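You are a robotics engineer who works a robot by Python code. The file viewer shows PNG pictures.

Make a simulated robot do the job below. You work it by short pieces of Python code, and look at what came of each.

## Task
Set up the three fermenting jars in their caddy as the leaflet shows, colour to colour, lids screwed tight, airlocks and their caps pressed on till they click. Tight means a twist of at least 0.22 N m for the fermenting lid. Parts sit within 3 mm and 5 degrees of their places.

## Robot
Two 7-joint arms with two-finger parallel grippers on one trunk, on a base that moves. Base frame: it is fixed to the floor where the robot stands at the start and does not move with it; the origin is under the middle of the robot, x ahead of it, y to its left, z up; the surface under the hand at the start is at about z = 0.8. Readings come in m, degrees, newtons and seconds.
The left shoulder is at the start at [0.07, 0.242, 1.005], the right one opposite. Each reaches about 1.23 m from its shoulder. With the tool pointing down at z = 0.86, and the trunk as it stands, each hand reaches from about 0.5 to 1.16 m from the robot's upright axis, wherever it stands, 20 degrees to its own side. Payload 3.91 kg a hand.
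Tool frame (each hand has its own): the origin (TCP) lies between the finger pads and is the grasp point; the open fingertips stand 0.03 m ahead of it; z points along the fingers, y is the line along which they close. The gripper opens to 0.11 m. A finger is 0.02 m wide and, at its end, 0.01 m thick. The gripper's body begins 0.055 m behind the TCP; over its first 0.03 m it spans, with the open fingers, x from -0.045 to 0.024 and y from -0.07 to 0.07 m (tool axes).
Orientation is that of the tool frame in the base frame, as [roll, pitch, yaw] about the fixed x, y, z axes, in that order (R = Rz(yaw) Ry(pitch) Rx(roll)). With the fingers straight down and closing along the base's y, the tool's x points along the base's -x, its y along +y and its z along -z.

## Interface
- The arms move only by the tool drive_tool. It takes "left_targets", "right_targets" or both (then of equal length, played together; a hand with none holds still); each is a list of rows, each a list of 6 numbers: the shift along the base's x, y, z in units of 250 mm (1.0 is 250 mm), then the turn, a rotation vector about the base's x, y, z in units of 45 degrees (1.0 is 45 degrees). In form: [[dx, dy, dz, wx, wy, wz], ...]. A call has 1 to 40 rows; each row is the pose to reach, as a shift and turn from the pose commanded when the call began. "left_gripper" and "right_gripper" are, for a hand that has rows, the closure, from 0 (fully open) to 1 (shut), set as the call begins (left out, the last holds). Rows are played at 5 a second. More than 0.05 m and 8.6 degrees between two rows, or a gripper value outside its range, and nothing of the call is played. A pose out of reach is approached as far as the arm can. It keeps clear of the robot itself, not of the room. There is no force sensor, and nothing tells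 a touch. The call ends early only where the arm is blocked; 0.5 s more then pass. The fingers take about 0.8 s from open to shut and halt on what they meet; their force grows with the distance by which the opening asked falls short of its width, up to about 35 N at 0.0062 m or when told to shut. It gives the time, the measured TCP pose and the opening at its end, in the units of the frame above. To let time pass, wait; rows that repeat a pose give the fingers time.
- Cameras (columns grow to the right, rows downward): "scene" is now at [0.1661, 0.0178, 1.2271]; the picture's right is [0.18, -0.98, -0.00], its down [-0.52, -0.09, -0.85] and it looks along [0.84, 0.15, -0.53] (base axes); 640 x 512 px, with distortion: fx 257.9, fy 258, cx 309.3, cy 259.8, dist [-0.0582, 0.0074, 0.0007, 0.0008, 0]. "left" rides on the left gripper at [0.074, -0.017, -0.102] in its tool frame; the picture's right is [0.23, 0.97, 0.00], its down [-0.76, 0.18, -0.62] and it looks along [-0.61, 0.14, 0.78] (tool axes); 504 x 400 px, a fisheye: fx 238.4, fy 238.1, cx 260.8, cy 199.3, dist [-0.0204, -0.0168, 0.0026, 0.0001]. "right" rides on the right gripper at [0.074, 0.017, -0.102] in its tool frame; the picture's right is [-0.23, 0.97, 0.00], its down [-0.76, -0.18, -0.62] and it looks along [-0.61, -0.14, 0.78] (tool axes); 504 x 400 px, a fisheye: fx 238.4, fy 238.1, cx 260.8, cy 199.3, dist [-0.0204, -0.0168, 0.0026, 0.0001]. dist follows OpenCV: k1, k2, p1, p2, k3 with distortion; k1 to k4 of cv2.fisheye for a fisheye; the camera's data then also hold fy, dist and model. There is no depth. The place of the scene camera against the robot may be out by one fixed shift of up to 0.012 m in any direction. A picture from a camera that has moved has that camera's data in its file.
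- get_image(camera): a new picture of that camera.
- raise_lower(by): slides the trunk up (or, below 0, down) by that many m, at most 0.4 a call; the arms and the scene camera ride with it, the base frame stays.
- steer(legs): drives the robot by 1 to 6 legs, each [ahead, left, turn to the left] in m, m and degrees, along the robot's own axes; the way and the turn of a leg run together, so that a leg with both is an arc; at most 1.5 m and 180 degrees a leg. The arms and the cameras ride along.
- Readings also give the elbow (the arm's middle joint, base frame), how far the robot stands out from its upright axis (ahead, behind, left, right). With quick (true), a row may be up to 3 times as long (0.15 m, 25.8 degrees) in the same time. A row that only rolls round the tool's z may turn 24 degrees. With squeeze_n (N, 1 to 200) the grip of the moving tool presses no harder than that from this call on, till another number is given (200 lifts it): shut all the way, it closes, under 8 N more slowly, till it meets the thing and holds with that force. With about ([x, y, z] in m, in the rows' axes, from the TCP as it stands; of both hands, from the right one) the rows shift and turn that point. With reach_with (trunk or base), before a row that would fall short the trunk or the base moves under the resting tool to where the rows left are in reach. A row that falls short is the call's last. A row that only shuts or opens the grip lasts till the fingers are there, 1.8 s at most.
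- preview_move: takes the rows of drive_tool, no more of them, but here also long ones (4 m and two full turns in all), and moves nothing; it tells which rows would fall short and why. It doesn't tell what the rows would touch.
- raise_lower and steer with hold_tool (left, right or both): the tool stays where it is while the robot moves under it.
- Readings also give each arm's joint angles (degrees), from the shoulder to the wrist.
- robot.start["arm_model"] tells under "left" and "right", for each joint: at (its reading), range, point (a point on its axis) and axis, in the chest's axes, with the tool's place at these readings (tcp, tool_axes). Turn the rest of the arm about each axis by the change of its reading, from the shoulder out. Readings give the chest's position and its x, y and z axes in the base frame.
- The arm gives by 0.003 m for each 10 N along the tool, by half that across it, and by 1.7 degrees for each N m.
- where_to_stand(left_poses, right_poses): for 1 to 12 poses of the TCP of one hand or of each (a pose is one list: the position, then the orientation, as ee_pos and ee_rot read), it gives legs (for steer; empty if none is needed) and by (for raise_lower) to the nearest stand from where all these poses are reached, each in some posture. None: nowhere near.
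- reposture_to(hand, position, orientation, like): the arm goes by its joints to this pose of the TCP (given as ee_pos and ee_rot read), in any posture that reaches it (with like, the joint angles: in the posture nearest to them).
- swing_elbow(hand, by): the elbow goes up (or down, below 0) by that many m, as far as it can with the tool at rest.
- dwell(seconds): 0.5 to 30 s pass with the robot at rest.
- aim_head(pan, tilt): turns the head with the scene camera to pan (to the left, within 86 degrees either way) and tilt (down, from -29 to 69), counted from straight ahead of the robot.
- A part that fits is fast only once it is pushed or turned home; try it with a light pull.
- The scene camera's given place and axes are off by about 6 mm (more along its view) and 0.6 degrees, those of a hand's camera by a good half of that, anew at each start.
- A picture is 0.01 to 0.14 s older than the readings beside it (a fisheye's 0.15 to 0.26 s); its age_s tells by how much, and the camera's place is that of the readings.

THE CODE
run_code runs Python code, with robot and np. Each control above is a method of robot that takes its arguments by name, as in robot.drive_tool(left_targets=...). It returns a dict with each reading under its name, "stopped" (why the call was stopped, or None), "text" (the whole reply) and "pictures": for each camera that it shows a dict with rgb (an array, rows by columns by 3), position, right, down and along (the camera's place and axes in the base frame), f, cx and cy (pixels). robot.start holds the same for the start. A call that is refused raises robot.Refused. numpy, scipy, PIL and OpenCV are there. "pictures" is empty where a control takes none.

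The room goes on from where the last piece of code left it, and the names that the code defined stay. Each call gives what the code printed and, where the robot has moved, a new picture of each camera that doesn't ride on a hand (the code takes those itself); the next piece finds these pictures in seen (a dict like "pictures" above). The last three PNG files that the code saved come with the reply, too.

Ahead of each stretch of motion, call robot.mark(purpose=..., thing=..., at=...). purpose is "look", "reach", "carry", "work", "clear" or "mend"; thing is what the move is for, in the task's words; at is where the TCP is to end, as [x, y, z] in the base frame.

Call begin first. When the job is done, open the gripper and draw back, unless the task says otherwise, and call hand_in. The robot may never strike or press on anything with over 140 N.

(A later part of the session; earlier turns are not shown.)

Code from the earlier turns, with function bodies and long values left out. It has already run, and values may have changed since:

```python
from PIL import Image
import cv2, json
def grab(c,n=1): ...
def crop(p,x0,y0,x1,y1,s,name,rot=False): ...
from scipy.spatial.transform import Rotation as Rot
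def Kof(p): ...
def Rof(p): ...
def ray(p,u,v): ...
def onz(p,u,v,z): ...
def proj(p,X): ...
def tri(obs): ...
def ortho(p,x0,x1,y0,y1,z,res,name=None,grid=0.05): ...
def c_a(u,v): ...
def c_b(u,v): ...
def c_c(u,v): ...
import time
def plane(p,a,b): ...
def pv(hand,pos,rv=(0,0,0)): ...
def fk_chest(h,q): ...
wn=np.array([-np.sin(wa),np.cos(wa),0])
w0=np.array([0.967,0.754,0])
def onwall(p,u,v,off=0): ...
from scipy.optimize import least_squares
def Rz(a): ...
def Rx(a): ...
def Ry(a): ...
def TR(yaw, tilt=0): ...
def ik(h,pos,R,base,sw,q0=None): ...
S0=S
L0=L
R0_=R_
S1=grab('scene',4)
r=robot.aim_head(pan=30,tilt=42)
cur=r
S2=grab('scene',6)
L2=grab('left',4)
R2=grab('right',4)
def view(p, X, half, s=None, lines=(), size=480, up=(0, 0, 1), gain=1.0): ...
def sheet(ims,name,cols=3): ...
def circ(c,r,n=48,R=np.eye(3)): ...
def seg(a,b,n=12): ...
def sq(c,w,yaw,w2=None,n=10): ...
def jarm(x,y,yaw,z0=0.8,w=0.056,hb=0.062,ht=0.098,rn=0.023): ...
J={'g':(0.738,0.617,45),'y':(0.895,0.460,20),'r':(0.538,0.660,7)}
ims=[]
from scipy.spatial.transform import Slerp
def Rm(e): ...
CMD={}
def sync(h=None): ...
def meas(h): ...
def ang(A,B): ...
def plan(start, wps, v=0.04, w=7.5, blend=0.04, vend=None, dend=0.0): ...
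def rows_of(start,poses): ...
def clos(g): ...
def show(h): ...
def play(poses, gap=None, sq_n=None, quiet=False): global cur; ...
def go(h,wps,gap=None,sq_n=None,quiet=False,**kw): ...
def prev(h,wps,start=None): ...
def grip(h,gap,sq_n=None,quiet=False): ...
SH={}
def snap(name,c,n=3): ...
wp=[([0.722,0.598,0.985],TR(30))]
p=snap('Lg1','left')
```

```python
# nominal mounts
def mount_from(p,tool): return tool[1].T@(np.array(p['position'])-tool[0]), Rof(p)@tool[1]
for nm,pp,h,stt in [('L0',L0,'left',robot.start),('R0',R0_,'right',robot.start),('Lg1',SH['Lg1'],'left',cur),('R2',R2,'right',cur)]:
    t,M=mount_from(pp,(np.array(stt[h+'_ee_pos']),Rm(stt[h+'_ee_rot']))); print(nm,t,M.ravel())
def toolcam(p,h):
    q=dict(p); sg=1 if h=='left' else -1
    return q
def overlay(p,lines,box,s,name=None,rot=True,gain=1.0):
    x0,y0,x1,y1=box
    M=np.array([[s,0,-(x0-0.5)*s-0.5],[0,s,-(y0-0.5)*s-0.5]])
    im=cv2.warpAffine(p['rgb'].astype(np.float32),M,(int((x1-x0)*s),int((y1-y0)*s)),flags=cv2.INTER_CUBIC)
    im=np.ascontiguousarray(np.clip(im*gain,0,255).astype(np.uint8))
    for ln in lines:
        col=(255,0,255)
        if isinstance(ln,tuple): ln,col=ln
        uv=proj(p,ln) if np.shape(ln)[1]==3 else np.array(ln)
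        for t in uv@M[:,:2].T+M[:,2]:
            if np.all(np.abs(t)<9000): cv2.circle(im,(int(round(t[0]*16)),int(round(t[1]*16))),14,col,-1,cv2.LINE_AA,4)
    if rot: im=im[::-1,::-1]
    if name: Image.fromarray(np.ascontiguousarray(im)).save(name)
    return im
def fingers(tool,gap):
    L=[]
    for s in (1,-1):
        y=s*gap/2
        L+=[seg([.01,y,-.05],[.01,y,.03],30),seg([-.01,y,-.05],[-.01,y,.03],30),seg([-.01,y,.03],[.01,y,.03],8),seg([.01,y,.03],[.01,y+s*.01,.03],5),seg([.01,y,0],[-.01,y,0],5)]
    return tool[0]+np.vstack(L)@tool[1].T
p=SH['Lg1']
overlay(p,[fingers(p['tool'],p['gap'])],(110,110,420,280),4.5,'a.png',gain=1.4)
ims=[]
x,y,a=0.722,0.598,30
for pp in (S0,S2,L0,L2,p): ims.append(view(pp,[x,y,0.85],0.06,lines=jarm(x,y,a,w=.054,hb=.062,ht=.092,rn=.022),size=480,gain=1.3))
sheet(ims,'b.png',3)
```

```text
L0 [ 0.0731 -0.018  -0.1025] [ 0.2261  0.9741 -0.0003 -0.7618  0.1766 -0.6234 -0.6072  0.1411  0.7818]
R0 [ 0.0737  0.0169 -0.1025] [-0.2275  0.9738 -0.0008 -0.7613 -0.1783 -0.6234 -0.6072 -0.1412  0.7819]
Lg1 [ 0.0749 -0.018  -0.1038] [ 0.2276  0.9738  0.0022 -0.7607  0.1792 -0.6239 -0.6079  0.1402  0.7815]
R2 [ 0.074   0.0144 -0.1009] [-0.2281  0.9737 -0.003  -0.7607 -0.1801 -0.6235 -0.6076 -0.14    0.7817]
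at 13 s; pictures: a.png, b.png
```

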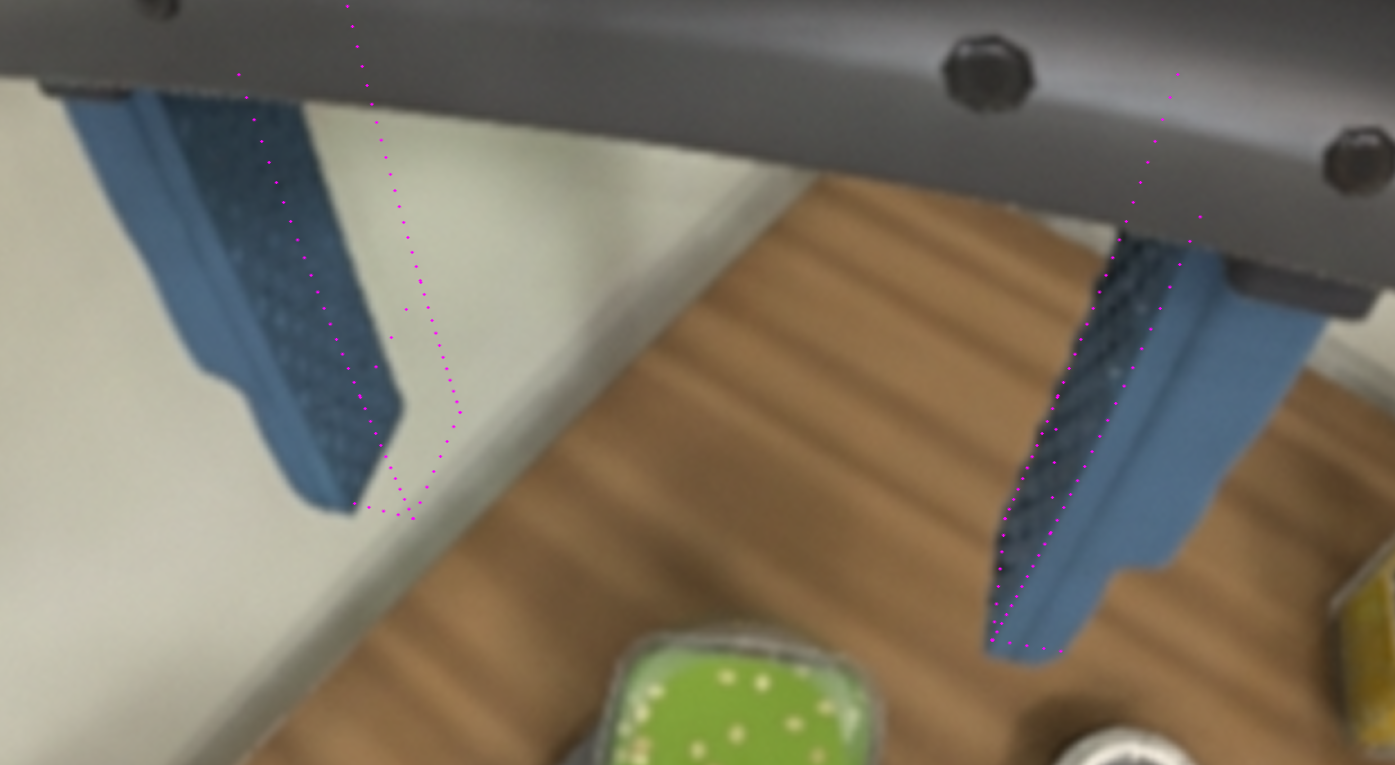

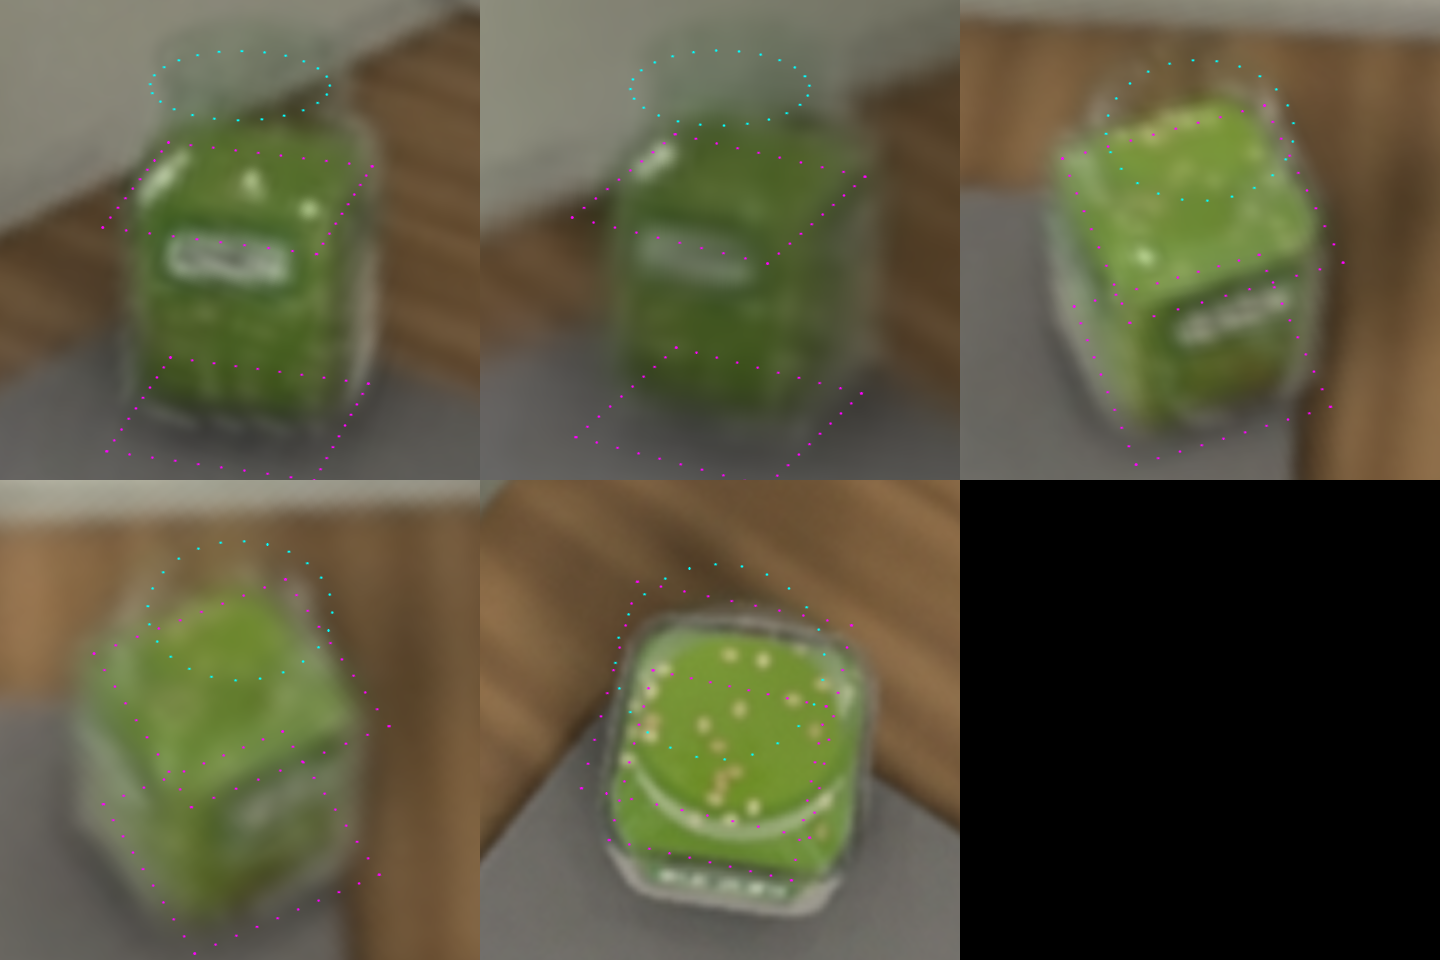

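```python
def nominal(h):
    sg=1 if h=='left' else -1
    a=np.radians(13.1)*sg; b=np.radians(38.57)
    rt=np.array([np.sin(a),np.cos(a),0]); f=np.array([-np.cos(a),np.sin(a),0]); z=np.array([0,0,1.])
    return np.array([0.0738,-0.0172*sg,-0.1022]), np.array([rt,f*np.cos(b)-z*np.sin(b),f*np.sin(b)+z*np.cos(b)])
print(nominal('left'))
def tool_of(p,h):
    t,M=nominal(h); Rc=Rof(p); U,_,Vt=np.linalg.svd(Rc); Rc=U@Vt
    R=Rc.T@M; return np.array(p['position'])-R@t,R
p=SH['Lg1']; print(tool_of(p,'left')[0],Rot.from_matrix(tool_of(p,'left')[1]).as_euler('xyz',degrees=True))
for i in range(3):
    q=robot.get_image(camera='left')['pictures']['left']; print(q['position'],q['right'],q['age_s'])
a=overlay(L0,[fingers(tool_of(L0,'left'),0.11)],(70,110,440,280),3.8,gain=1.3)
b=overlay(R0_,[fingers(tool_of(R0_,'right'),0.11)],(90,110,460,280),3.8,gain=1.3)
sheet([a,b],'a.png',1)
overlay(p,[fingers(tool_of(p,'left'),0.085)],(110,110,420,280),4.5,'b.png',gain=1.4)
```

```text
(array([ 0.0738, -0.0172, -0.1022]), array([[ 0.2267,  0.974 ,  0.    ],
       [-0.7615,  0.1772, -0.6235],
       [-0.6072,  0.1413,  0.7818]]))
[0.7201 0.597  0.9884] [-179.8815   -0.0408 -150.0455]
[0.6647 0.5455 1.0907] [-0.6827  0.7307 -0.0018] 0.203
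[0.6647 0.5455 1.0907] [-0.6827  0.7307 -0.0018] 0.203
[0.6647 0.5455 1.0907] [-0.6827  0.7307 -0.0018] 0.203
at 13 s; pictures: a.png, b.png
```

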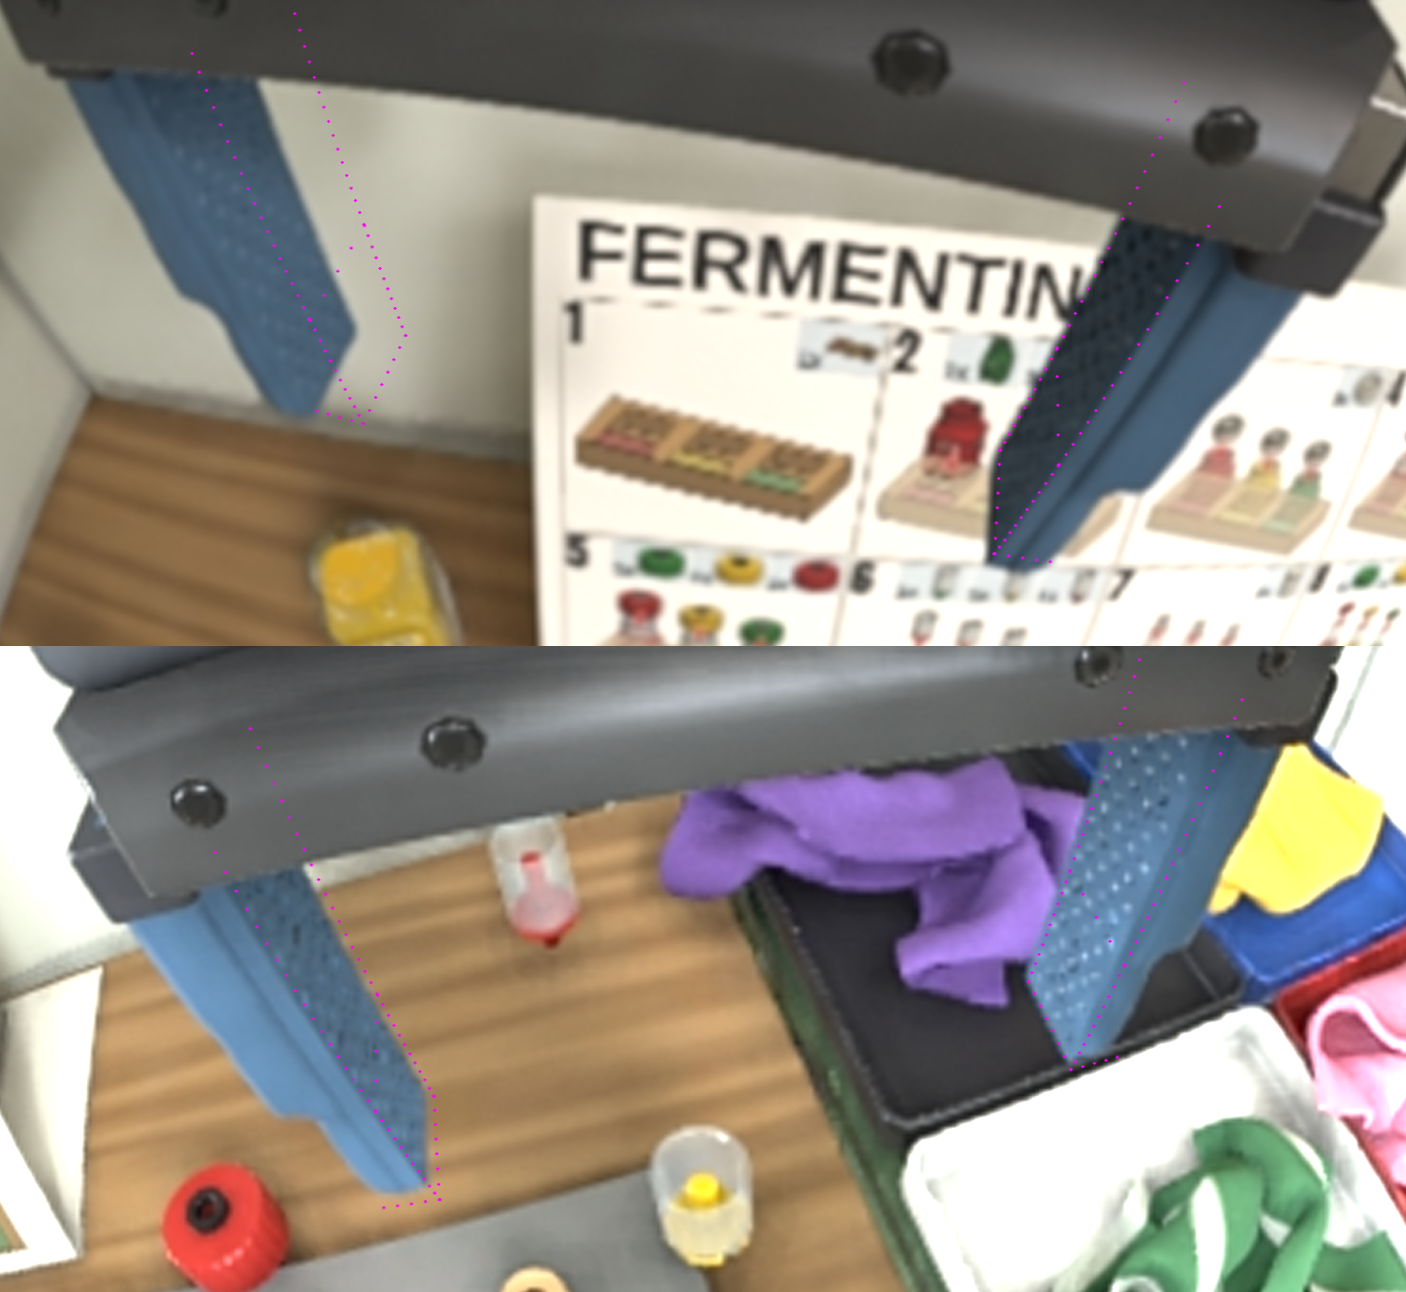

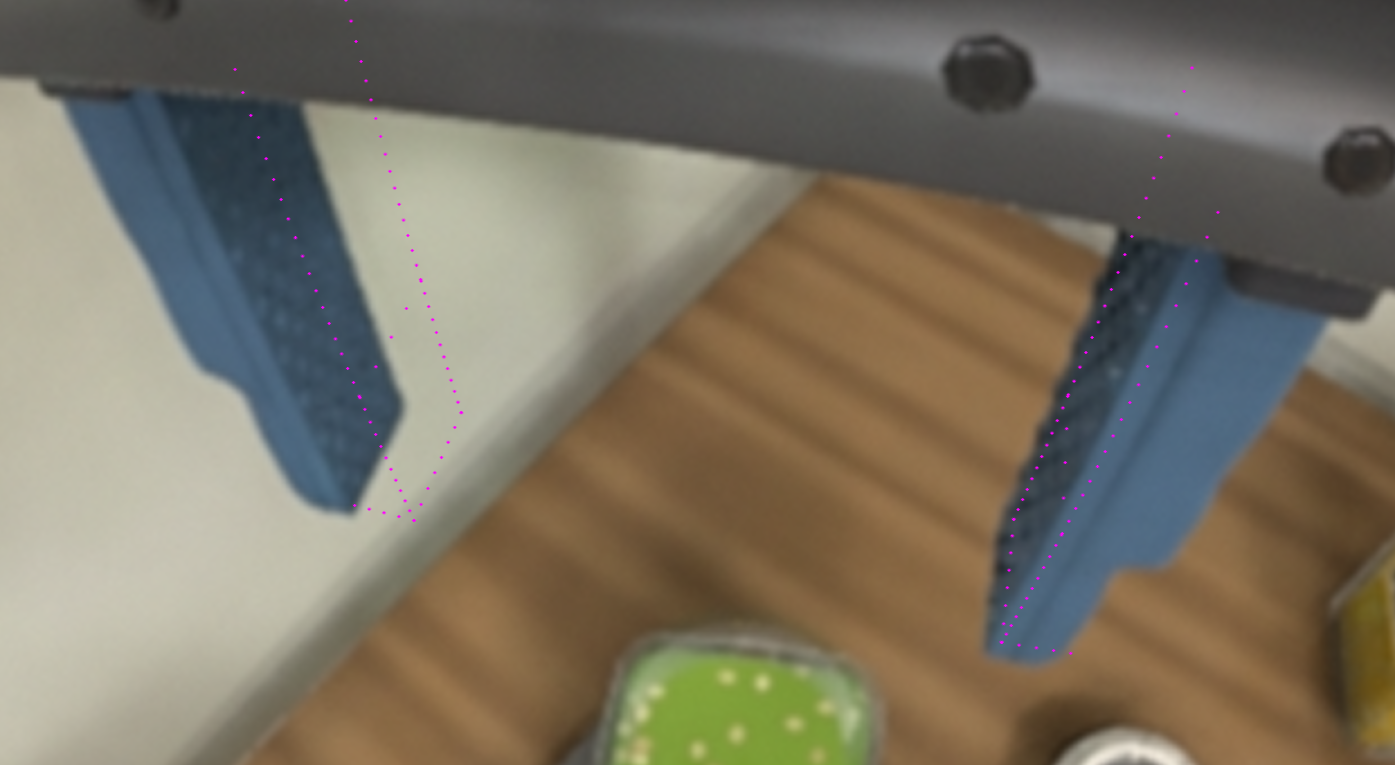

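```python
from scipy.ndimage import map_coordinates, gaussian_filter
for n_,p_,c_,g_ in [('S0',S0,'scene',0),('S1',S1,'scene',0),('S2',S2,'scene',0),('L0',L0,'left',.11),('L2',L2,'left',.11),('R0',R0_,'right',.11),('R2',R2,'right',.11)]:
    p_['cam']=c_; p_['gap']=g_; SH[n_]=p_
SH['Lg1']['gap']=0.085
MT={'left':np.zeros(6),'right':np.zeros(6),'scene':np.zeros(6)}   # shift (cam axes), turn (cam axes)
DV={}
def orth(M): U,_,Vt=np.linalg.svd(M); return U@Vt
def cor(p,m=None,dv=None):
    if isinstance(p,str): dv=DV.get(p) if dv is None else dv; p=SH[p]
    m=MT[p['cam']] if m is None else m
    if '_R' not in p: p['_R']=orth(Rof(p))
    Rc=p['_R'].T; o=np.array(p['position'])+Rc@m[:3]; Rc=Rc@cv2.Rodrigues(m[3:6])[0]
    if dv is not None: o=o+dv[:3]; Rc=cv2.Rodrigues(dv[3:6])[0]@Rc
    q=dict(p); q['position']=o; q['right'],q['down'],q['along']=Rc.T
    return q
def toolview(h,m=None,p=None):
    t,M=nominal(h); q=dict(p or (L0 if h=='left' else R0_)); q.pop('_R',None); q['position']=t; q['right'],q['down'],q['along']=M
    return cor(q,m)
def edges(p,pts,tang,k=3.0,pol=0,wts=None,minc=3.0,sm=0.6):
    uv=proj(p,pts); t=proj(p,pts+tang*1e-4)-uv; t/=np.linalg.norm(t,axis=1)[:,None]; nn=np.stack([t[:,1],-t[:,0]],1)
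    s=np.arange(-k-1,k+1.01,0.1); out=[]; img=p['rgb']
    prof=0
    for o in (-1,0,1):
        Q=uv[:,None,:]+s[None,:,None]*nn[:,None,:]+o*t[:,None,:]
        prof=prof+np.stack([map_coordinates(img[...,c],[Q[...,1],Q[...,0]],order=3,mode='nearest') for c in range(3)],-1)/3
    g=gaussian_filter(prof,(0,sm*10,0),order=(0,1,0),mode='nearest')*10
    if wts is not None: G=g@np.array(wts,float); G=G*pol if pol else np.abs(G)
    elif pol: G=g.mean(-1)*pol
    else: G=np.linalg.norm(g,axis=-1)/1.7
    G=G[:,10:-10]; ss=s[10:-10]; j=G.argmax(1); mag=G[np.arange(len(j)),j]
    ok=(j>0)&(j<len(ss)-1)&(mag>minc)&(uv[:,0]>3)&(uv[:,1]>3)&(uv[:,0]<img.shape[1]-4)&(uv[:,1]<img.shape[0]-4)
    return uv+ss[j][:,None]*nn, nn, ok, mag
def unrot(box,s,X,Y):
    x0,y0,x1,y1=box; W=int((x1-x0)*s); H=int((y1-y0)*s)
    return (x0-0.5+(W-0.5-X)/s, y0-0.5+(H-0.5-Y)/s)
# rough start for the left mount from finger corners
b1=((110,110,420,280),4.5); b0=((70,110,440,280),3.8)
man=[([-.01,.0425,.03],unrot(*b1,404,408)),([.01,.0425,.03],unrot(*b1,354,514)),([-.01,-.0425,.03],unrot(*b1,997,540)),([.01,-.0425,.03],unrot(*b1,988,652)),
     ([-.01,.055,.03],unrot(*b0,356,330)),([.01,.055,.03],unrot(*b0,312,416)),([-.01,-.055,.03],unrot(*b0,993,462)),([.01,-.055,.03],unrot(*b0,991,565))]
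def f(m): 
    q=toolview('left',m); return np.r_[(proj(q,np.array([a for a,_ in man]))-np.array([b for _,b in man])).ravel()/0.7,m[:3]/0.005,m[3:]/0.007]
r=least_squares(f,np.zeros(6),x_scale=0.001); print(r.x,r.fun); MT['left']=r.x
q=toolview('left',p=SH['Lg1']); print(q['position'])
I3=(np.zeros(3),np.eye(3))
a=overlay(q,[fingers(I3,0.085)],(110,110,420,280),4.5,gain=1.4)
overlay(toolview('left',p=L0),[fingers(I3,0.11)],(70,110,440,280),3.8,'b.png',gain=1.3); Image.fromarray(np.ascontiguousarray(a)).save('a.png')
```

```text
[-0.004  -0.0021  0.0115 -0.0067 -0.0069 -0.0101] [-1.3631  0.9316  0.0673 -1.6472 -0.878   4.4126  0.9626 -2.4578 -1.0039  0.8333  0.582  -1.6109 -0.3111  1.711   1.5825 -1.8865 -0.798  -0.423   2.297
 -0.9544 -0.9862 -1.4496]
[ 0.0675 -0.0198 -0.0919]
at 13 s; pictures: b.png, a.png
```

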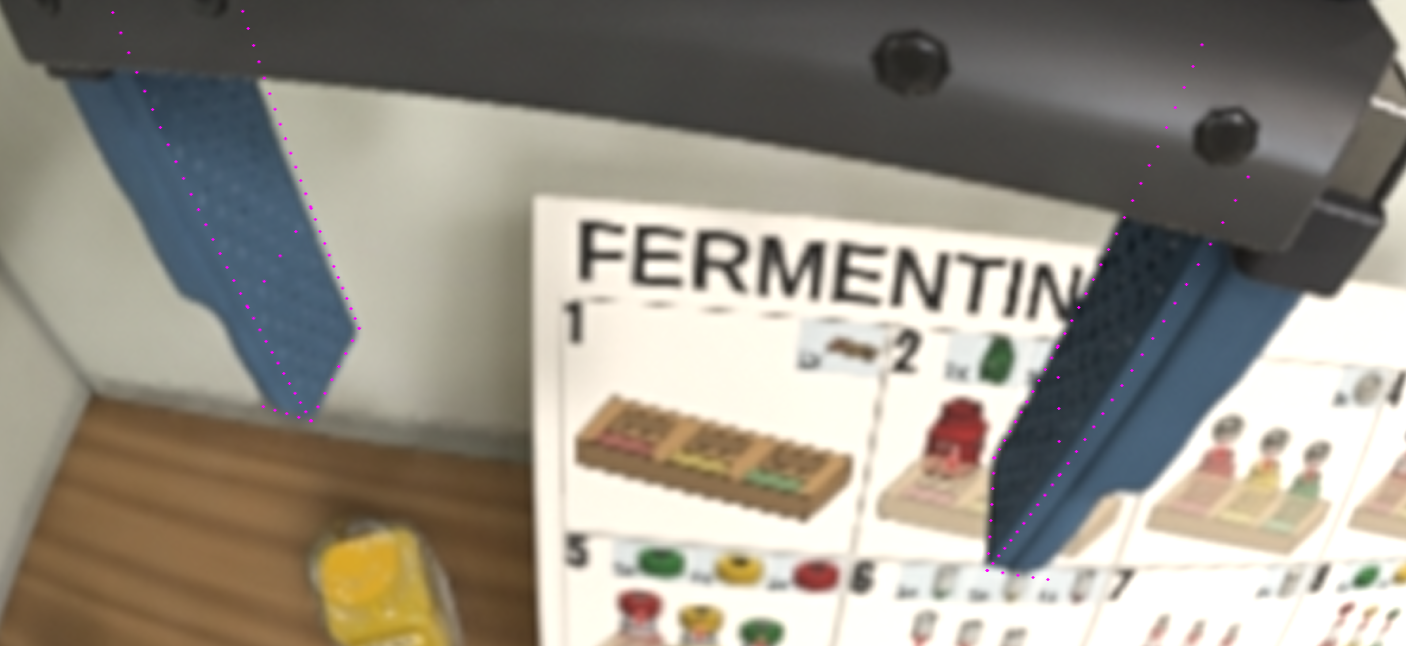

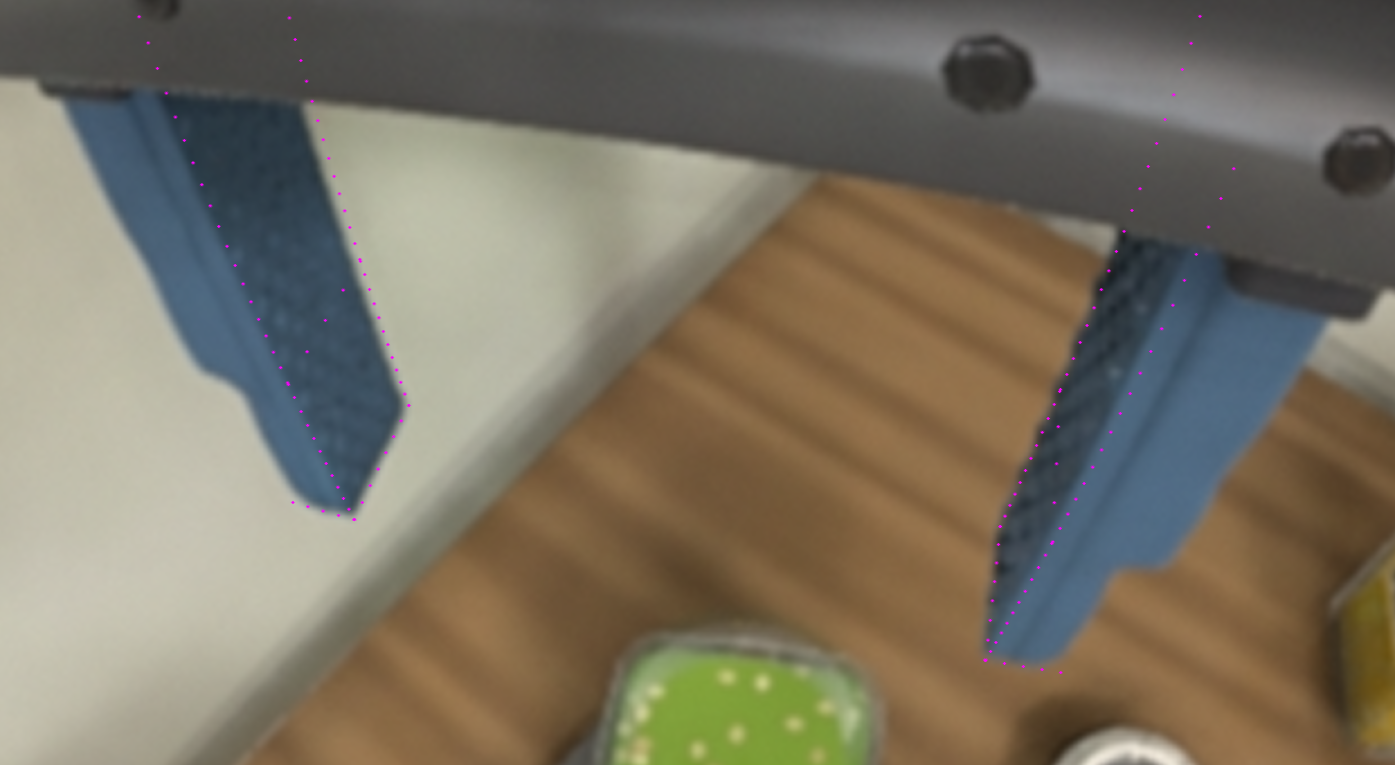

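```python
FG=np.array([0.010,0.030,0.0])  # half width, tip z, gap offset per side
FOBS={}
def fpts(gap,fg):
    P=[];T=[]
    for s in (1,-1):
        y=s*(gap/2+fg[2])
        for z in np.linspace(-0.018,0.024,10): P.append([-fg[0],y,z]); T.append([0,0,1])
        for x in np.linspace(-0.6,0.6,6): P.append([x*fg[0],y,fg[1]]); T.append([1,0,0])
        for z in np.linspace(-0.025,0.02,6): P.append([fg[0],y,z]); T.append([0,0,1])
    return np.array(P,float),np.array(T,float)
def finger_obs(n,k=2.5):
    p=SH[n]; q=toolview(p['cam'],p=p); P,T=fpts(p['gap'],FG)
    e,nn,ok,mag=edges(q,P,T,k=k,minc=4); FOBS[n]=(e,nn,ok); return e[ok]
FE={}  # name -> dict(X,n,half,obs{view:uv})
def patch(p,X,nrm,half,res):
    nrm=np.array(nrm,float); a=np.cross(nrm,[0,1,0]); a/=np.linalg.norm(a); b=np.cross(nrm,a)
    m=int(round(half/res)); g=np.arange(-m,m+1)*res; U,V=np.meshgrid(g,g)
    uv=proj(p,X+U.reshape(-1,1)*a+V.reshape(-1,1)*b).astype(np.float32)
    H,W=p['rgb'].shape[:2]
    inside=(uv[:,0].min()>1)&(uv[:,1].min()>1)&(uv[:,0].max()<W-2)&(uv[:,1].max()<H-2)
    if p['model']=='fisheye': inside&=np.hypot(uv[:,0]-p['cx'],uv[:,1]-p['cy']).max()<252
    return cv2.remap(p['rgb'].astype(np.float32),uv[:,0].reshape(U.shape),uv[:,1].reshape(U.shape),cv2.INTER_CUBIC),a,b,inside
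def gsd(p,X,nrm):
    d=X-p['position']; r=np.linalg.norm(d); c=abs(d@nrm)/r
    return r/p['f']/np.sqrt(max(c,0.05)),c,(d@p['along'])/r
def match(ref,p,X,nrm,half,srch=0.008):
    g1,c1,_=gsd(ref,X,nrm); g2,c2,fr=gsd(p,X,nrm)
    if c2<0.3 or fr<0.4: return None
    res=max(min(g1,g2)/2,max(g1,g2)/4,0.0003)
    A,a,b,i1=patch(ref,X,nrm,half,res); B,_,_,_=patch(p,X,nrm,half+srch,res); i2=patch(p,X,nrm,half,res*4)[3]
    if not(i1 and i2): return None
    sg=np.sqrt(abs(g1**2-g2**2))/res*0.9
    if sg>0.3:
        if g1<g2: A=cv2.GaussianBlur(A,(0,0),sg)
        else: B=cv2.GaussianBlur(B,(0,0),sg)
    C=cv2.matchTemplate(B,A,cv2.TM_CCOEFF_NORMED); j,i=np.unravel_index(C.argmax(),C.shape)
    if not(0<i<C.shape[1]-1 and 0<j<C.shape[0]-1): return None
    gx=(C[j,i+1]-C[j,i-1])/2; gy=(C[j+1,i]-C[j-1,i])/2
    Hs=np.array([[C[j,i+1]-2*C[j,i]+C[j,i-1],(C[j+1,i+1]-C[j+1,i-1]-C[j-1,i+1]+C[j-1,i-1])/4],[0,C[j+1,i]-2*C[j,i]+C[j-1,i]]]); Hs[1,0]=Hs[0,1]
    ev=np.linalg.eigvalsh(-Hs)
    if ev[0]<=0 or ev[0]/ev[1]<0.12: return None
    d=-np.linalg.solve(Hs,[gx,gy])
    if np.abs(d).max()>1.5: return None
    m=(C.shape[0]-1)/2
    return proj(p,X+a*(i+d[0]-m)*res+b*(j+d[1]-m)*res)[0],float(C[j,i])
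def addf(name,ref,X,nrm=(0,0,1),half=0.02,views=None):
    X=np.array(X,float); FE[name]=dict(X=X,n=np.array(nrm,float),half=half,ref=ref,obs={ref:proj(cor(ref),X)[0]},only=views)
def rematch(views,names=None,thr=0.88,srch=0.008):
    for k,f in FE.items():
        if names and k not in names: continue
        ref=cor(f['ref']); d=ray(ref,*f['obs'][f['ref']]); X=ref['position']+d*((f['X']-ref['position'])@f['n'])/(d@f['n'])
        for v in views:
            if v==f['ref'] or (f['only'] and v not in f['only']): continue
            m=match(ref,cor(v),X,f['n'],f['half'],srch); f['obs'].pop(v,None)
            if m and m[1]>thr: f['obs'][v]=m[0]
SHF=np.zeros(3)
def BA(verbose=True,sig_t=0.0007,sig_r=0.0013):
    global FG
    fs=[k for k,f in FE.items() if len(f['obs'])>=2]; vs=sorted({v for k in fs for v in FE[k]['obs']}); cams=['left','right','scene']
    x0=np.r_[np.concatenate([MT[c] for c in cams]),FG,np.concatenate([DV.get(v,np.zeros(6)) for v in vs]),np.concatenate([FE[k]['X'] for k in fs])]
    o1=21; o2=o1+6*len(vs)
    byv={v:([i for i,k in enumerate(fs) if v in FE[k]['obs']],np.array([FE[k]['obs'][v] for k in fs if v in FE[k]['obs']])) for v in vs}
    rob=lambda r: np.sign(r)*np.sqrt(2*2.0**2*(np.sqrt(1+(r/2.0)**2)-1))
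    def res(x,rep=False):
        X=x[o2:].reshape(-1,3); out=[]
        for j,v in enumerate(vs):
            c=cams.index(SH[v]['cam']); dv=x[o1+6*j:o1+6*j+6]; q=cor(SH[v],x[6*c:6*c+6],dv); idx,uv=byv[v]
            e=proj(q,X[idx])-uv; out.append(rob(e.ravel()/0.3)); k=2 if c==2 else 1
            out.append(dv/np.array([sig_t*k]*3+[sig_r]*3))
            if rep: print(v,len(idx),'rms %.2f'%np.sqrt((e**2).mean()),'dv',np.round(dv[:3]*1000,1),np.round(np.degrees(dv[3:]),2))
        for v,(e,nn,ok) in FOBS.items():
            h=SH[v]['cam']; c=cams.index(h); q=toolview(h,x[6*c:6*c+6]); P,_=fpts(SH[v]['gap'],x[18:21])
            d=((proj(q,P)-e)*nn).sum(1)[ok]; out.append(rob(d/0.6))
            if rep: print(' fingers',v,ok.sum(),'rms %.2f'%np.sqrt((d**2).mean()))
        out+= [x[0:6]/[.004,.004,.008,.007,.007,.007],x[6:12]/[.004,.004,.008,.007,.007,.007],x[12:18]/[.01,.01,.015,.012,.012,.012],(x[18:21]-[.01,.03,0])/[.0005,.0007,.0004]]
        return np.concatenate(out)
    r=least_squares(res,x0,x_scale=0.001,max_nfev=25); x=r.x
    for c,h in enumerate(cams): MT[h]=x[6*c:6*c+6].copy()
    FG=x[18:21].copy()
    for j,v in enumerate(vs): DV[v]=x[o1+6*j:o1+6*j+6].copy()
    for i,k in enumerate(fs): FE[k]['X']=x[o2+3*i:o2+3*i+3].copy()
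    if verbose:
        res(x,True); sd=np.sqrt(np.diag(np.linalg.pinv(r.jac.T@r.jac)))
        for c,h in enumerate(cams): print(h,np.round(MT[h][:3]*1000,1),np.round(np.degrees(MT[h][3:]),2),'sd',np.round(sd[6*c:6*c+3]*1000,1),np.round(np.degrees(sd[6*c+3:6*c+6]),2))
        print('FG',FG)
for n in ('L0','L2','Lg1','R0','R2'): finger_obs(n,4)
BL=np.array([0.8079,0.3477,0.806]); BR=np.array([0.8577,-0.0721,0.8085]); TL=np.array([0.9612,0.3653,1.0683]); ln=np.cross(BR-BL,TL-BL); ln/=np.linalg.norm(ln)
for i,a in enumerate(np.linspace(0.1,0.9,5)):
    for j,b in enumerate([0.15,0.4,0.65,0.88]): addf(f'lf{i}{j}','L2',BL+a*(BR-BL)+b*(TL-BL),ln,0.035)
for k,(u,v,z,hf) in {'m1':(250.5,262.5,.803,.025),'m2':(207,355,.803,.025),'m3':(60,343.5,.803,.025),'m4':(371.5,266.5,.803,.025),'m5':(395,365.5,.803,.025),'m6':(566,369,.803,.025),
  'ring1':(260.5,270.3,.804,.032),'ring3':(149,342,.806,.032),'lab1':(263,307,.835,.04),'lab2':(303,308.5,.835,.04),'lab3':(344,310,.835,.04),'gcap':(339,267.5,.808,.025),'ycap':(542.5,318.5,.808,.025),'rcap':(419,330.5,.81,.025),
  'w2':(215.5,286.5,.825,.025),'w3':(191,252.5,.825,.025),'w1':(126.5,314,.825,.025),'b1':(396.7,270,.822,.012),'b2':(433.3,271.7,.822,.012),'b3':(469,272.3,.822,.012),'d1':(187,326.5,.812,.025),'d2':(143.5,324.5,.812,.025),'rl':(413.5,256,.828,.014),'gl':(493,322,.83,.014),'yl':(296,341.7,.828,.014)}.items():
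    addf(k,'S0',onz(S0,u,v,z),half=hf)
addf('ring2','L2',onz(cor('L2'),504-472/2-0.5,400-718/2-0.5,.804),half=.032)
V=['S0','S1','S2','L0','L2','Lg1','R0','R2']
rematch(V,thr=0.85,srch=0.015); BA(False)
for n in ('L0','L2','Lg1','R0','R2'): finger_obs(n,2)
rematch(V,thr=0.85,srch=0.006); BA()
for k,f in FE.items():
    if not k.startswith('lf'): print(k,f['X'],list(f['obs']))
```

```text
L0 19 rms 0.06 dv [-0.1 -0.1 -0.2] [-0.    0.02  0.01]
L2 23 rms 0.07 dv [0.4 0.  0.1] [ 0.02 -0.03 -0.03]
R0 6 rms 0.07 dv [0.3 0.5 0.1] [ 0.02 -0.02  0.  ]
R2 9 rms 0.07 dv [-0.2 -0.  -0. ] [-0.    0.01  0.02]
S0 37 rms 0.09 dv [ 0.8 -0.3  0. ] [-0.02 -0.01 -0.01]
S1 9 rms 0.09 dv [-0.4 -1.   0.4] [-0.01 -0.01 -0.  ]
S2 37 rms 0.09 dv [-1.9 -0.1 -0.3] [-0.01  0.03  0.01]
 fingers L0 38 rms 0.31
 fingers L2 41 rms 0.32
 fingers Lg1 43 rms 0.22
 fingers R0 43 rms 0.43
 fingers R2 44 rms 0.26
left [-5.2 -1.2 10. ] [-0.13 -0.14 -0.21] sd [0.3 0.5 0.8] [0.14 0.12 0.07]
right [-2.4 -1.   0.1] [ 0.07  0.37 -0.05] sd [0.4 0.6 0.8] [0.17 0.13 0.07]
scene [1.2 1.3 8. ] [-0.14  0.36 -0.01] sd [1.4 2.  1.3] [0.11 0.1  0.08]
FG [0.0097 0.0299 0.0004]
m1 [0.7875 0.3055 0.8058] ['S0', 'S2']
m2 [0.4561 0.2696 0.8033] ['S0', 'S2']
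m3 [0.4132 0.6075 0.803 ] ['S0']
m4 [ 0.837  -0.0538  0.8017] ['S0', 'S2', 'L2']
m5 [ 0.4972 -0.0891  0.802 ] ['S0', 'S1', 'S2']
m6 [ 0.5344 -0.4133  0.8049] ['S0', 'S1', 'S2']
ring1 [0.7572 0.272  0.804 ] ['S0']
ring3 [0.4562 0.4131 0.806 ] ['S0']
lab1 [0.5713 0.1896 0.8385] ['S0', 'S2']
lab2 [0.5825 0.1029 0.8382] ['S0', 'S2']
lab3 [0.5937 0.0151 0.8377] ['S0', 'S2']
gcap [0.8063 0.0462 0.808 ] ['S0']
ycap [ 0.6728 -0.4428  0.8074] ['S0', 'S1', 'S2']
rcap [ 0.5841 -0.145   0.8134] ['S0', 'S1', 'S2']
w2 [0.6364 0.3489 0.825 ] ['S0']
w3 [0.7846 0.5114 0.825 ] ['S0']
w1 [0.5034 0.5033 0.825 ] ['S0']
b1 [ 0.7907 -0.1189  0.8258] ['S0', 'S1', 'S2', 'L0', 'L2', 'R0', 'R2']
b2 [ 0.8008 -0.2186  0.8253] ['S0', 'S1', 'S2', 'L2', 'R0', 'R2']
b3 [ 0.8156 -0.3182  0.825 ] ['S0', 'S1', 'S2', 'R0']
d1 [0.5024 0.3367 0.8207] ['S0', 'S2']
d2 [0.4885 0.4328 0.8211] ['S0', 'S2']
rl [ 0.8694 -0.1754  0.8297] ['S0', 'S1', 'S2', 'L0', 'L2', 'R0', 'R2']
gl [ 0.6133 -0.2985  0.8332] ['S0', 'S1', 'S2']
yl [0.5023 0.1011 0.8246] ['S0', 'S2']
ring2 [0.7456 0.1646 0.804 ] ['L2']
at 13 s; pictures: none, as the robot has not moved
```

```python
for k in ['ring1','ring2','gcap','w2','w3','w1','m1']:
    f=FE[k]; print(k,[(v,(lambda m: None if m is None else round(m[1],2))(match(cor(f['ref']),cor(v),f['X'],f['n'],f['half'],0.02))) for v in V])
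ims=[]
x,y,a=0.712,0.601,30
for v in ('S0','S2','L0','L2','Lg1'): ims.append(view(cor(v),[x,y,0.85],0.06,lines=jarm(x,y,a,z0=.803,w=.052,hb=.065,ht=.092,rn=.022),size=480,gain=1.3))
sheet(ims,'b.png',3)
ortho(cor('Lg1'),0.5,0.98,0.3,0.76,0.803,0.0005,'a.png')
```

```text
ring1 [('S0', 1.0), ('S1', None), ('S2', 0.72), ('L0', 0.61), ('L2', 0.56), ('Lg1', None), ('R0', None), ('R2', None)]
ring2 [('S0', 0.29), ('S1', None), ('S2', 0.6), ('L0', None), ('L2', 1.0), ('Lg1', None), ('R0', None), ('R2', None)]
gcap [('S0', 1.0), ('S1', None), ('S2', 0.86), ('L0', None), ('L2', 0.65), ('Lg1', None), ('R0', None), ('R2', 0.34)]
w2 [('S0', 1.0), ('S1', None), ('S2', 0.84), ('L0', None), ('L2', 0.77), ('Lg1', None), ('R0', None), ('R2', None)]
w3 [('S0', 1.0), ('S1', None), ('S2', 0.82), ('L0', 0.79), ('L2', 0.82), ('Lg1', 0.82), ('R0', None), ('R2', None)]
w1 [('S0', 1.0), ('S1', None), ('S2', 0.86), ('L0', None), ('L2', 0.69), ('Lg1', None), ('R0', None), ('R2', None)]
m1 [('S0', 1.0), ('S1', None), ('S2', 0.9), ('L0', 0.73), ('L2', 0.85), ('Lg1', None), ('R0', None), ('R2', None)]
at 13 s; pictures: b.png, a.png
```

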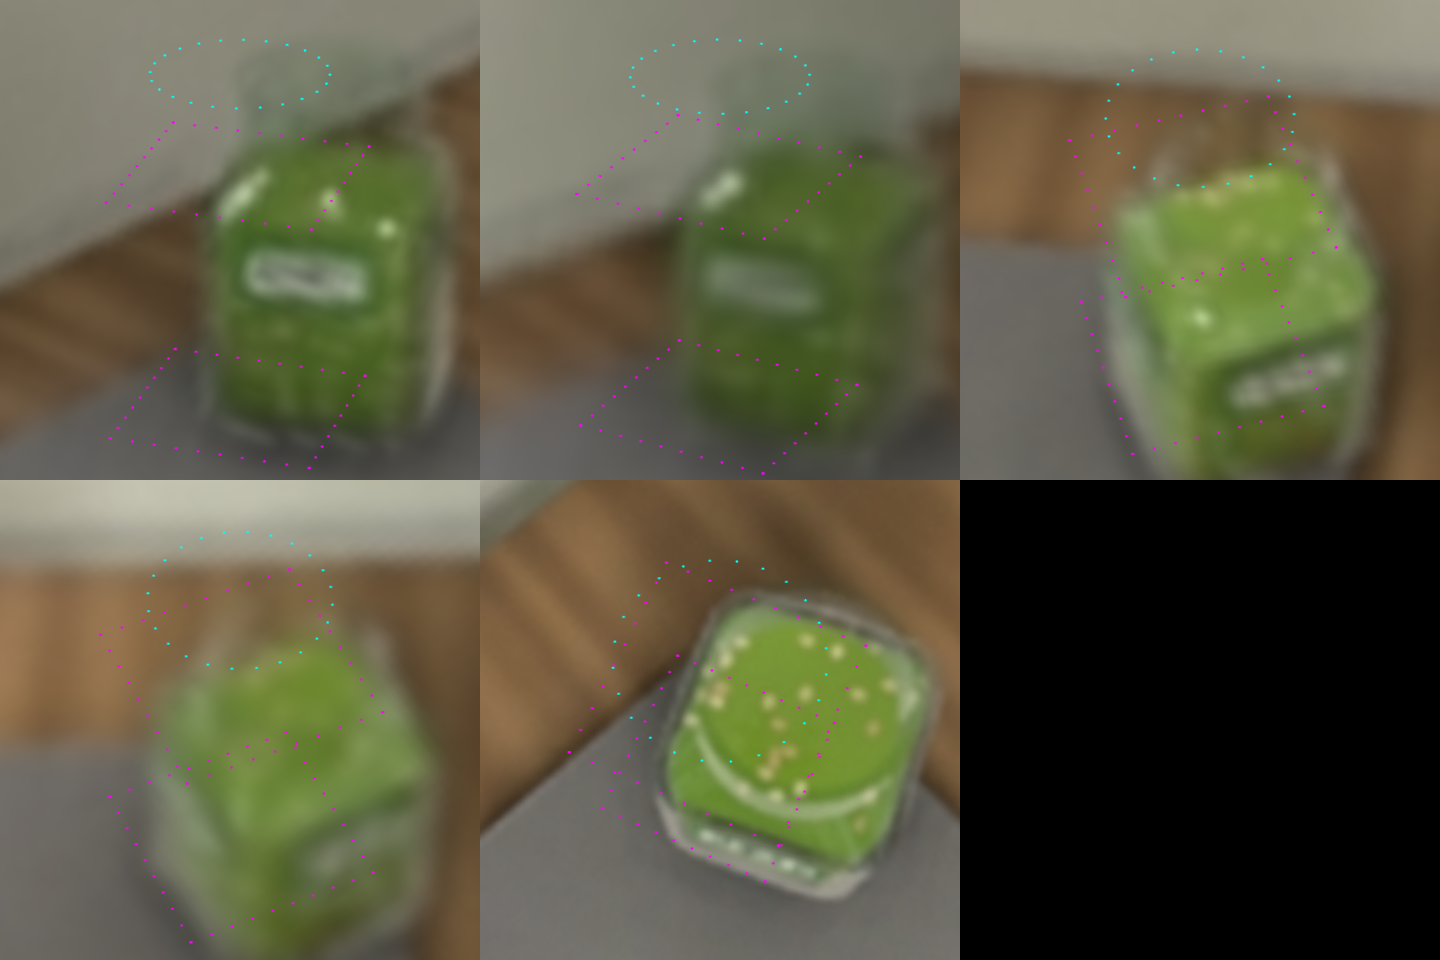

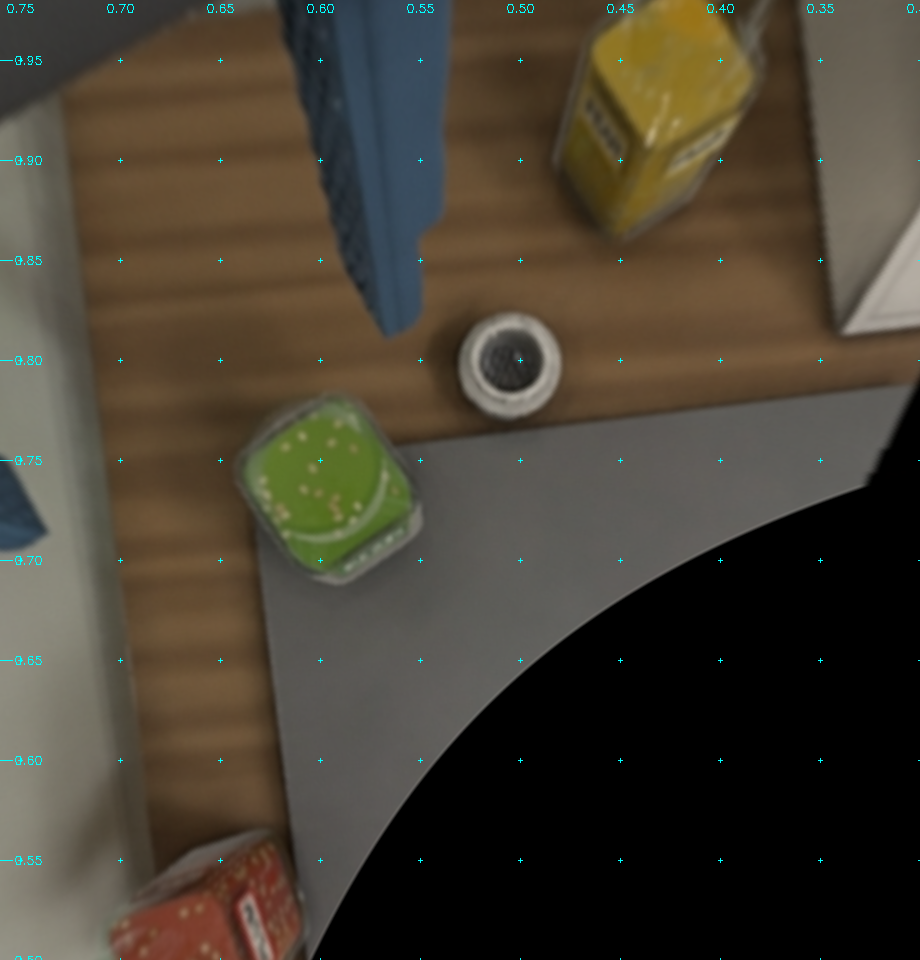

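```python
w0=np.array([0.95,0.733,0])
def rsq(c,w,yaw,rc=0.008,n=8):
    P=[];T=[]
    for k in range(4):
        R=Rz(yaw+90*k)
        for t in np.linspace(-(w/2-rc),w/2-rc,n): P.append(np.array(c)+R@[w/2,t,0]); T.append(R@[0,1,0])
        for a in (22,45,68):
            a=np.radians(a); P.append(np.array(c)+R@[w/2-rc+rc*np.cos(a),w/2-rc+rc*np.sin(a),0]); T.append(R@[-np.sin(a),np.cos(a),0])
    return np.array(P),np.array(T)
def jarm(x,y,yaw,z0=0.8,w=0.054,hb=0.064,ht=0.090,rn=0.0225):
    return [rsq([x,y,z0+.002],w,yaw)[0],(rsq([x,y,z0+hb],w,yaw)[0],(255,255,0)),(circ([x,y,z0+ht],rn,32),(0,255,255))]
def jshow(J,vs,name='a.png',size=400):
    sheet([view(cor(v),[x,y,z+0.045],0.06,lines=jarm(x,y,a,z),size=size,gain=1.3) for x,y,a,z in J for v in vs],name,len(vs))
jshow([(0.720,0.585,34,.803),(0.889,0.446,30,.80),(0.524,0.636,20,.80)],('S0','S2','L2','Lg1'),size=370)
```

```text
at 13 s; pictures: a.png
```

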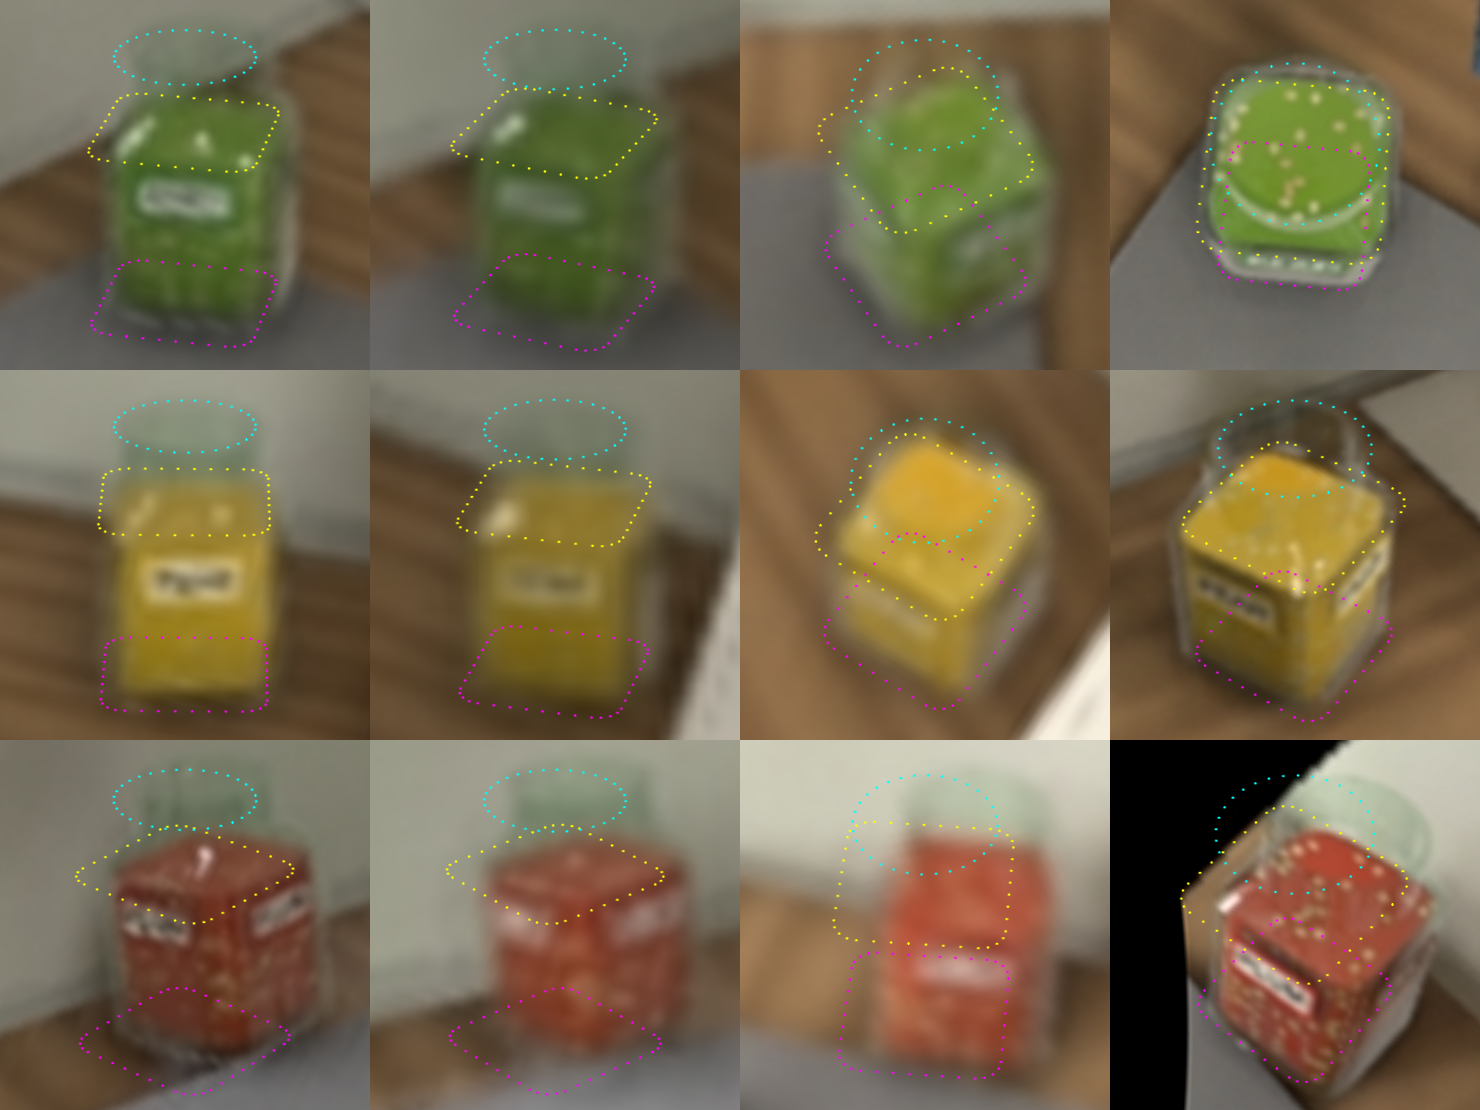

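```python
def rect(c,wx,wy,yaw,n=8,m=0.8):
    P=[];T=[];R=Rz(yaw)
    for sx in (1,-1):
        for t in np.linspace(-m,m,n): P.append(np.array(c)+R@[sx*wx/2,t*wy/2,0]); T.append(R@[0,sx,0])
    for sy in (1,-1):
        for t in np.linspace(-m,m,n): P.append(np.array(c)+R@[t*wx/2,sy*wy/2,0]); T.append(R@[-sy,0,0])
    return np.array(P),np.array(T)
def cad_model(x):
    cx,cy,yaw,z,pitch,w=x[:6]; o=[rect(np.array([cx,cy,z])+Rz(yaw)@[0,k*pitch,0],w,w,yaw) for k in (1,0,-1)]
    return np.vstack([a for a,_ in o]),np.vstack([b for _,b in o])
def fit(model,x0,views,free=None,ks=(3,2,1.5),prior=None,mask=None,verbose=True,**ekw):
    x=np.array(x0,float); free=list(range(len(x))) if free is None else list(free); qs=[cor(v) if isinstance(v,str) else v for v in views]
    for k in ks:
        P,T=model(x); ob=[edges(q,P,T,k=k,**ekw) for q in qs]
        if mask is not None: ob=[(e,n,ok&mask(q,P,T),mg) for q,(e,n,ok,mg) in zip(qs,ob)]
        def f(z):
            y=x.copy(); y[free]=z; P,_=model(y)
            r=[((proj(q,P)-e)*n).sum(1)[ok]/0.3 for q,(e,n,ok,_) in zip(qs,ob)]
            if prior: r.append([(y[i]-m)/s for i,(m,s) in prior.items()])
            return np.concatenate(r)
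        r=least_squares(f,x[free],loss='cauchy',x_scale=[1.0 if abs(a)>3 else 0.001 for a in x[free]]); x[free]=r.x
    if verbose: print(np.round(x,4),'n',[int(o[2].sum()) for o in ob],'med px %.2f'%(np.median(np.abs(r.fun))*0.3))
    fit.ob=ob
    return x
CAD=fit(cad_model,[0.633,0.109,7,0.838,0.0885,0.06],['S0','S2','L2'],ks=(3,2,1.5,1.5))
def cad_lines(x,zf):
    y=x.copy(); y[3]=zf
    return [cad_model(x)[0],(cad_model(y)[0],(0,255,255))]
sheet([view(cor(v),[CAD[0],CAD[1],0.83],0.17,lines=cad_lines(CAD,0.808),size=740,gain=1.5) for v in ('S0','S2')],'a.png',2)
```

```text
[0.6347 0.1094 6.6305 0.8382 0.0878 0.0596] n [96, 96, 24] med px 0.10
at 13 s; pictures: a.png
```

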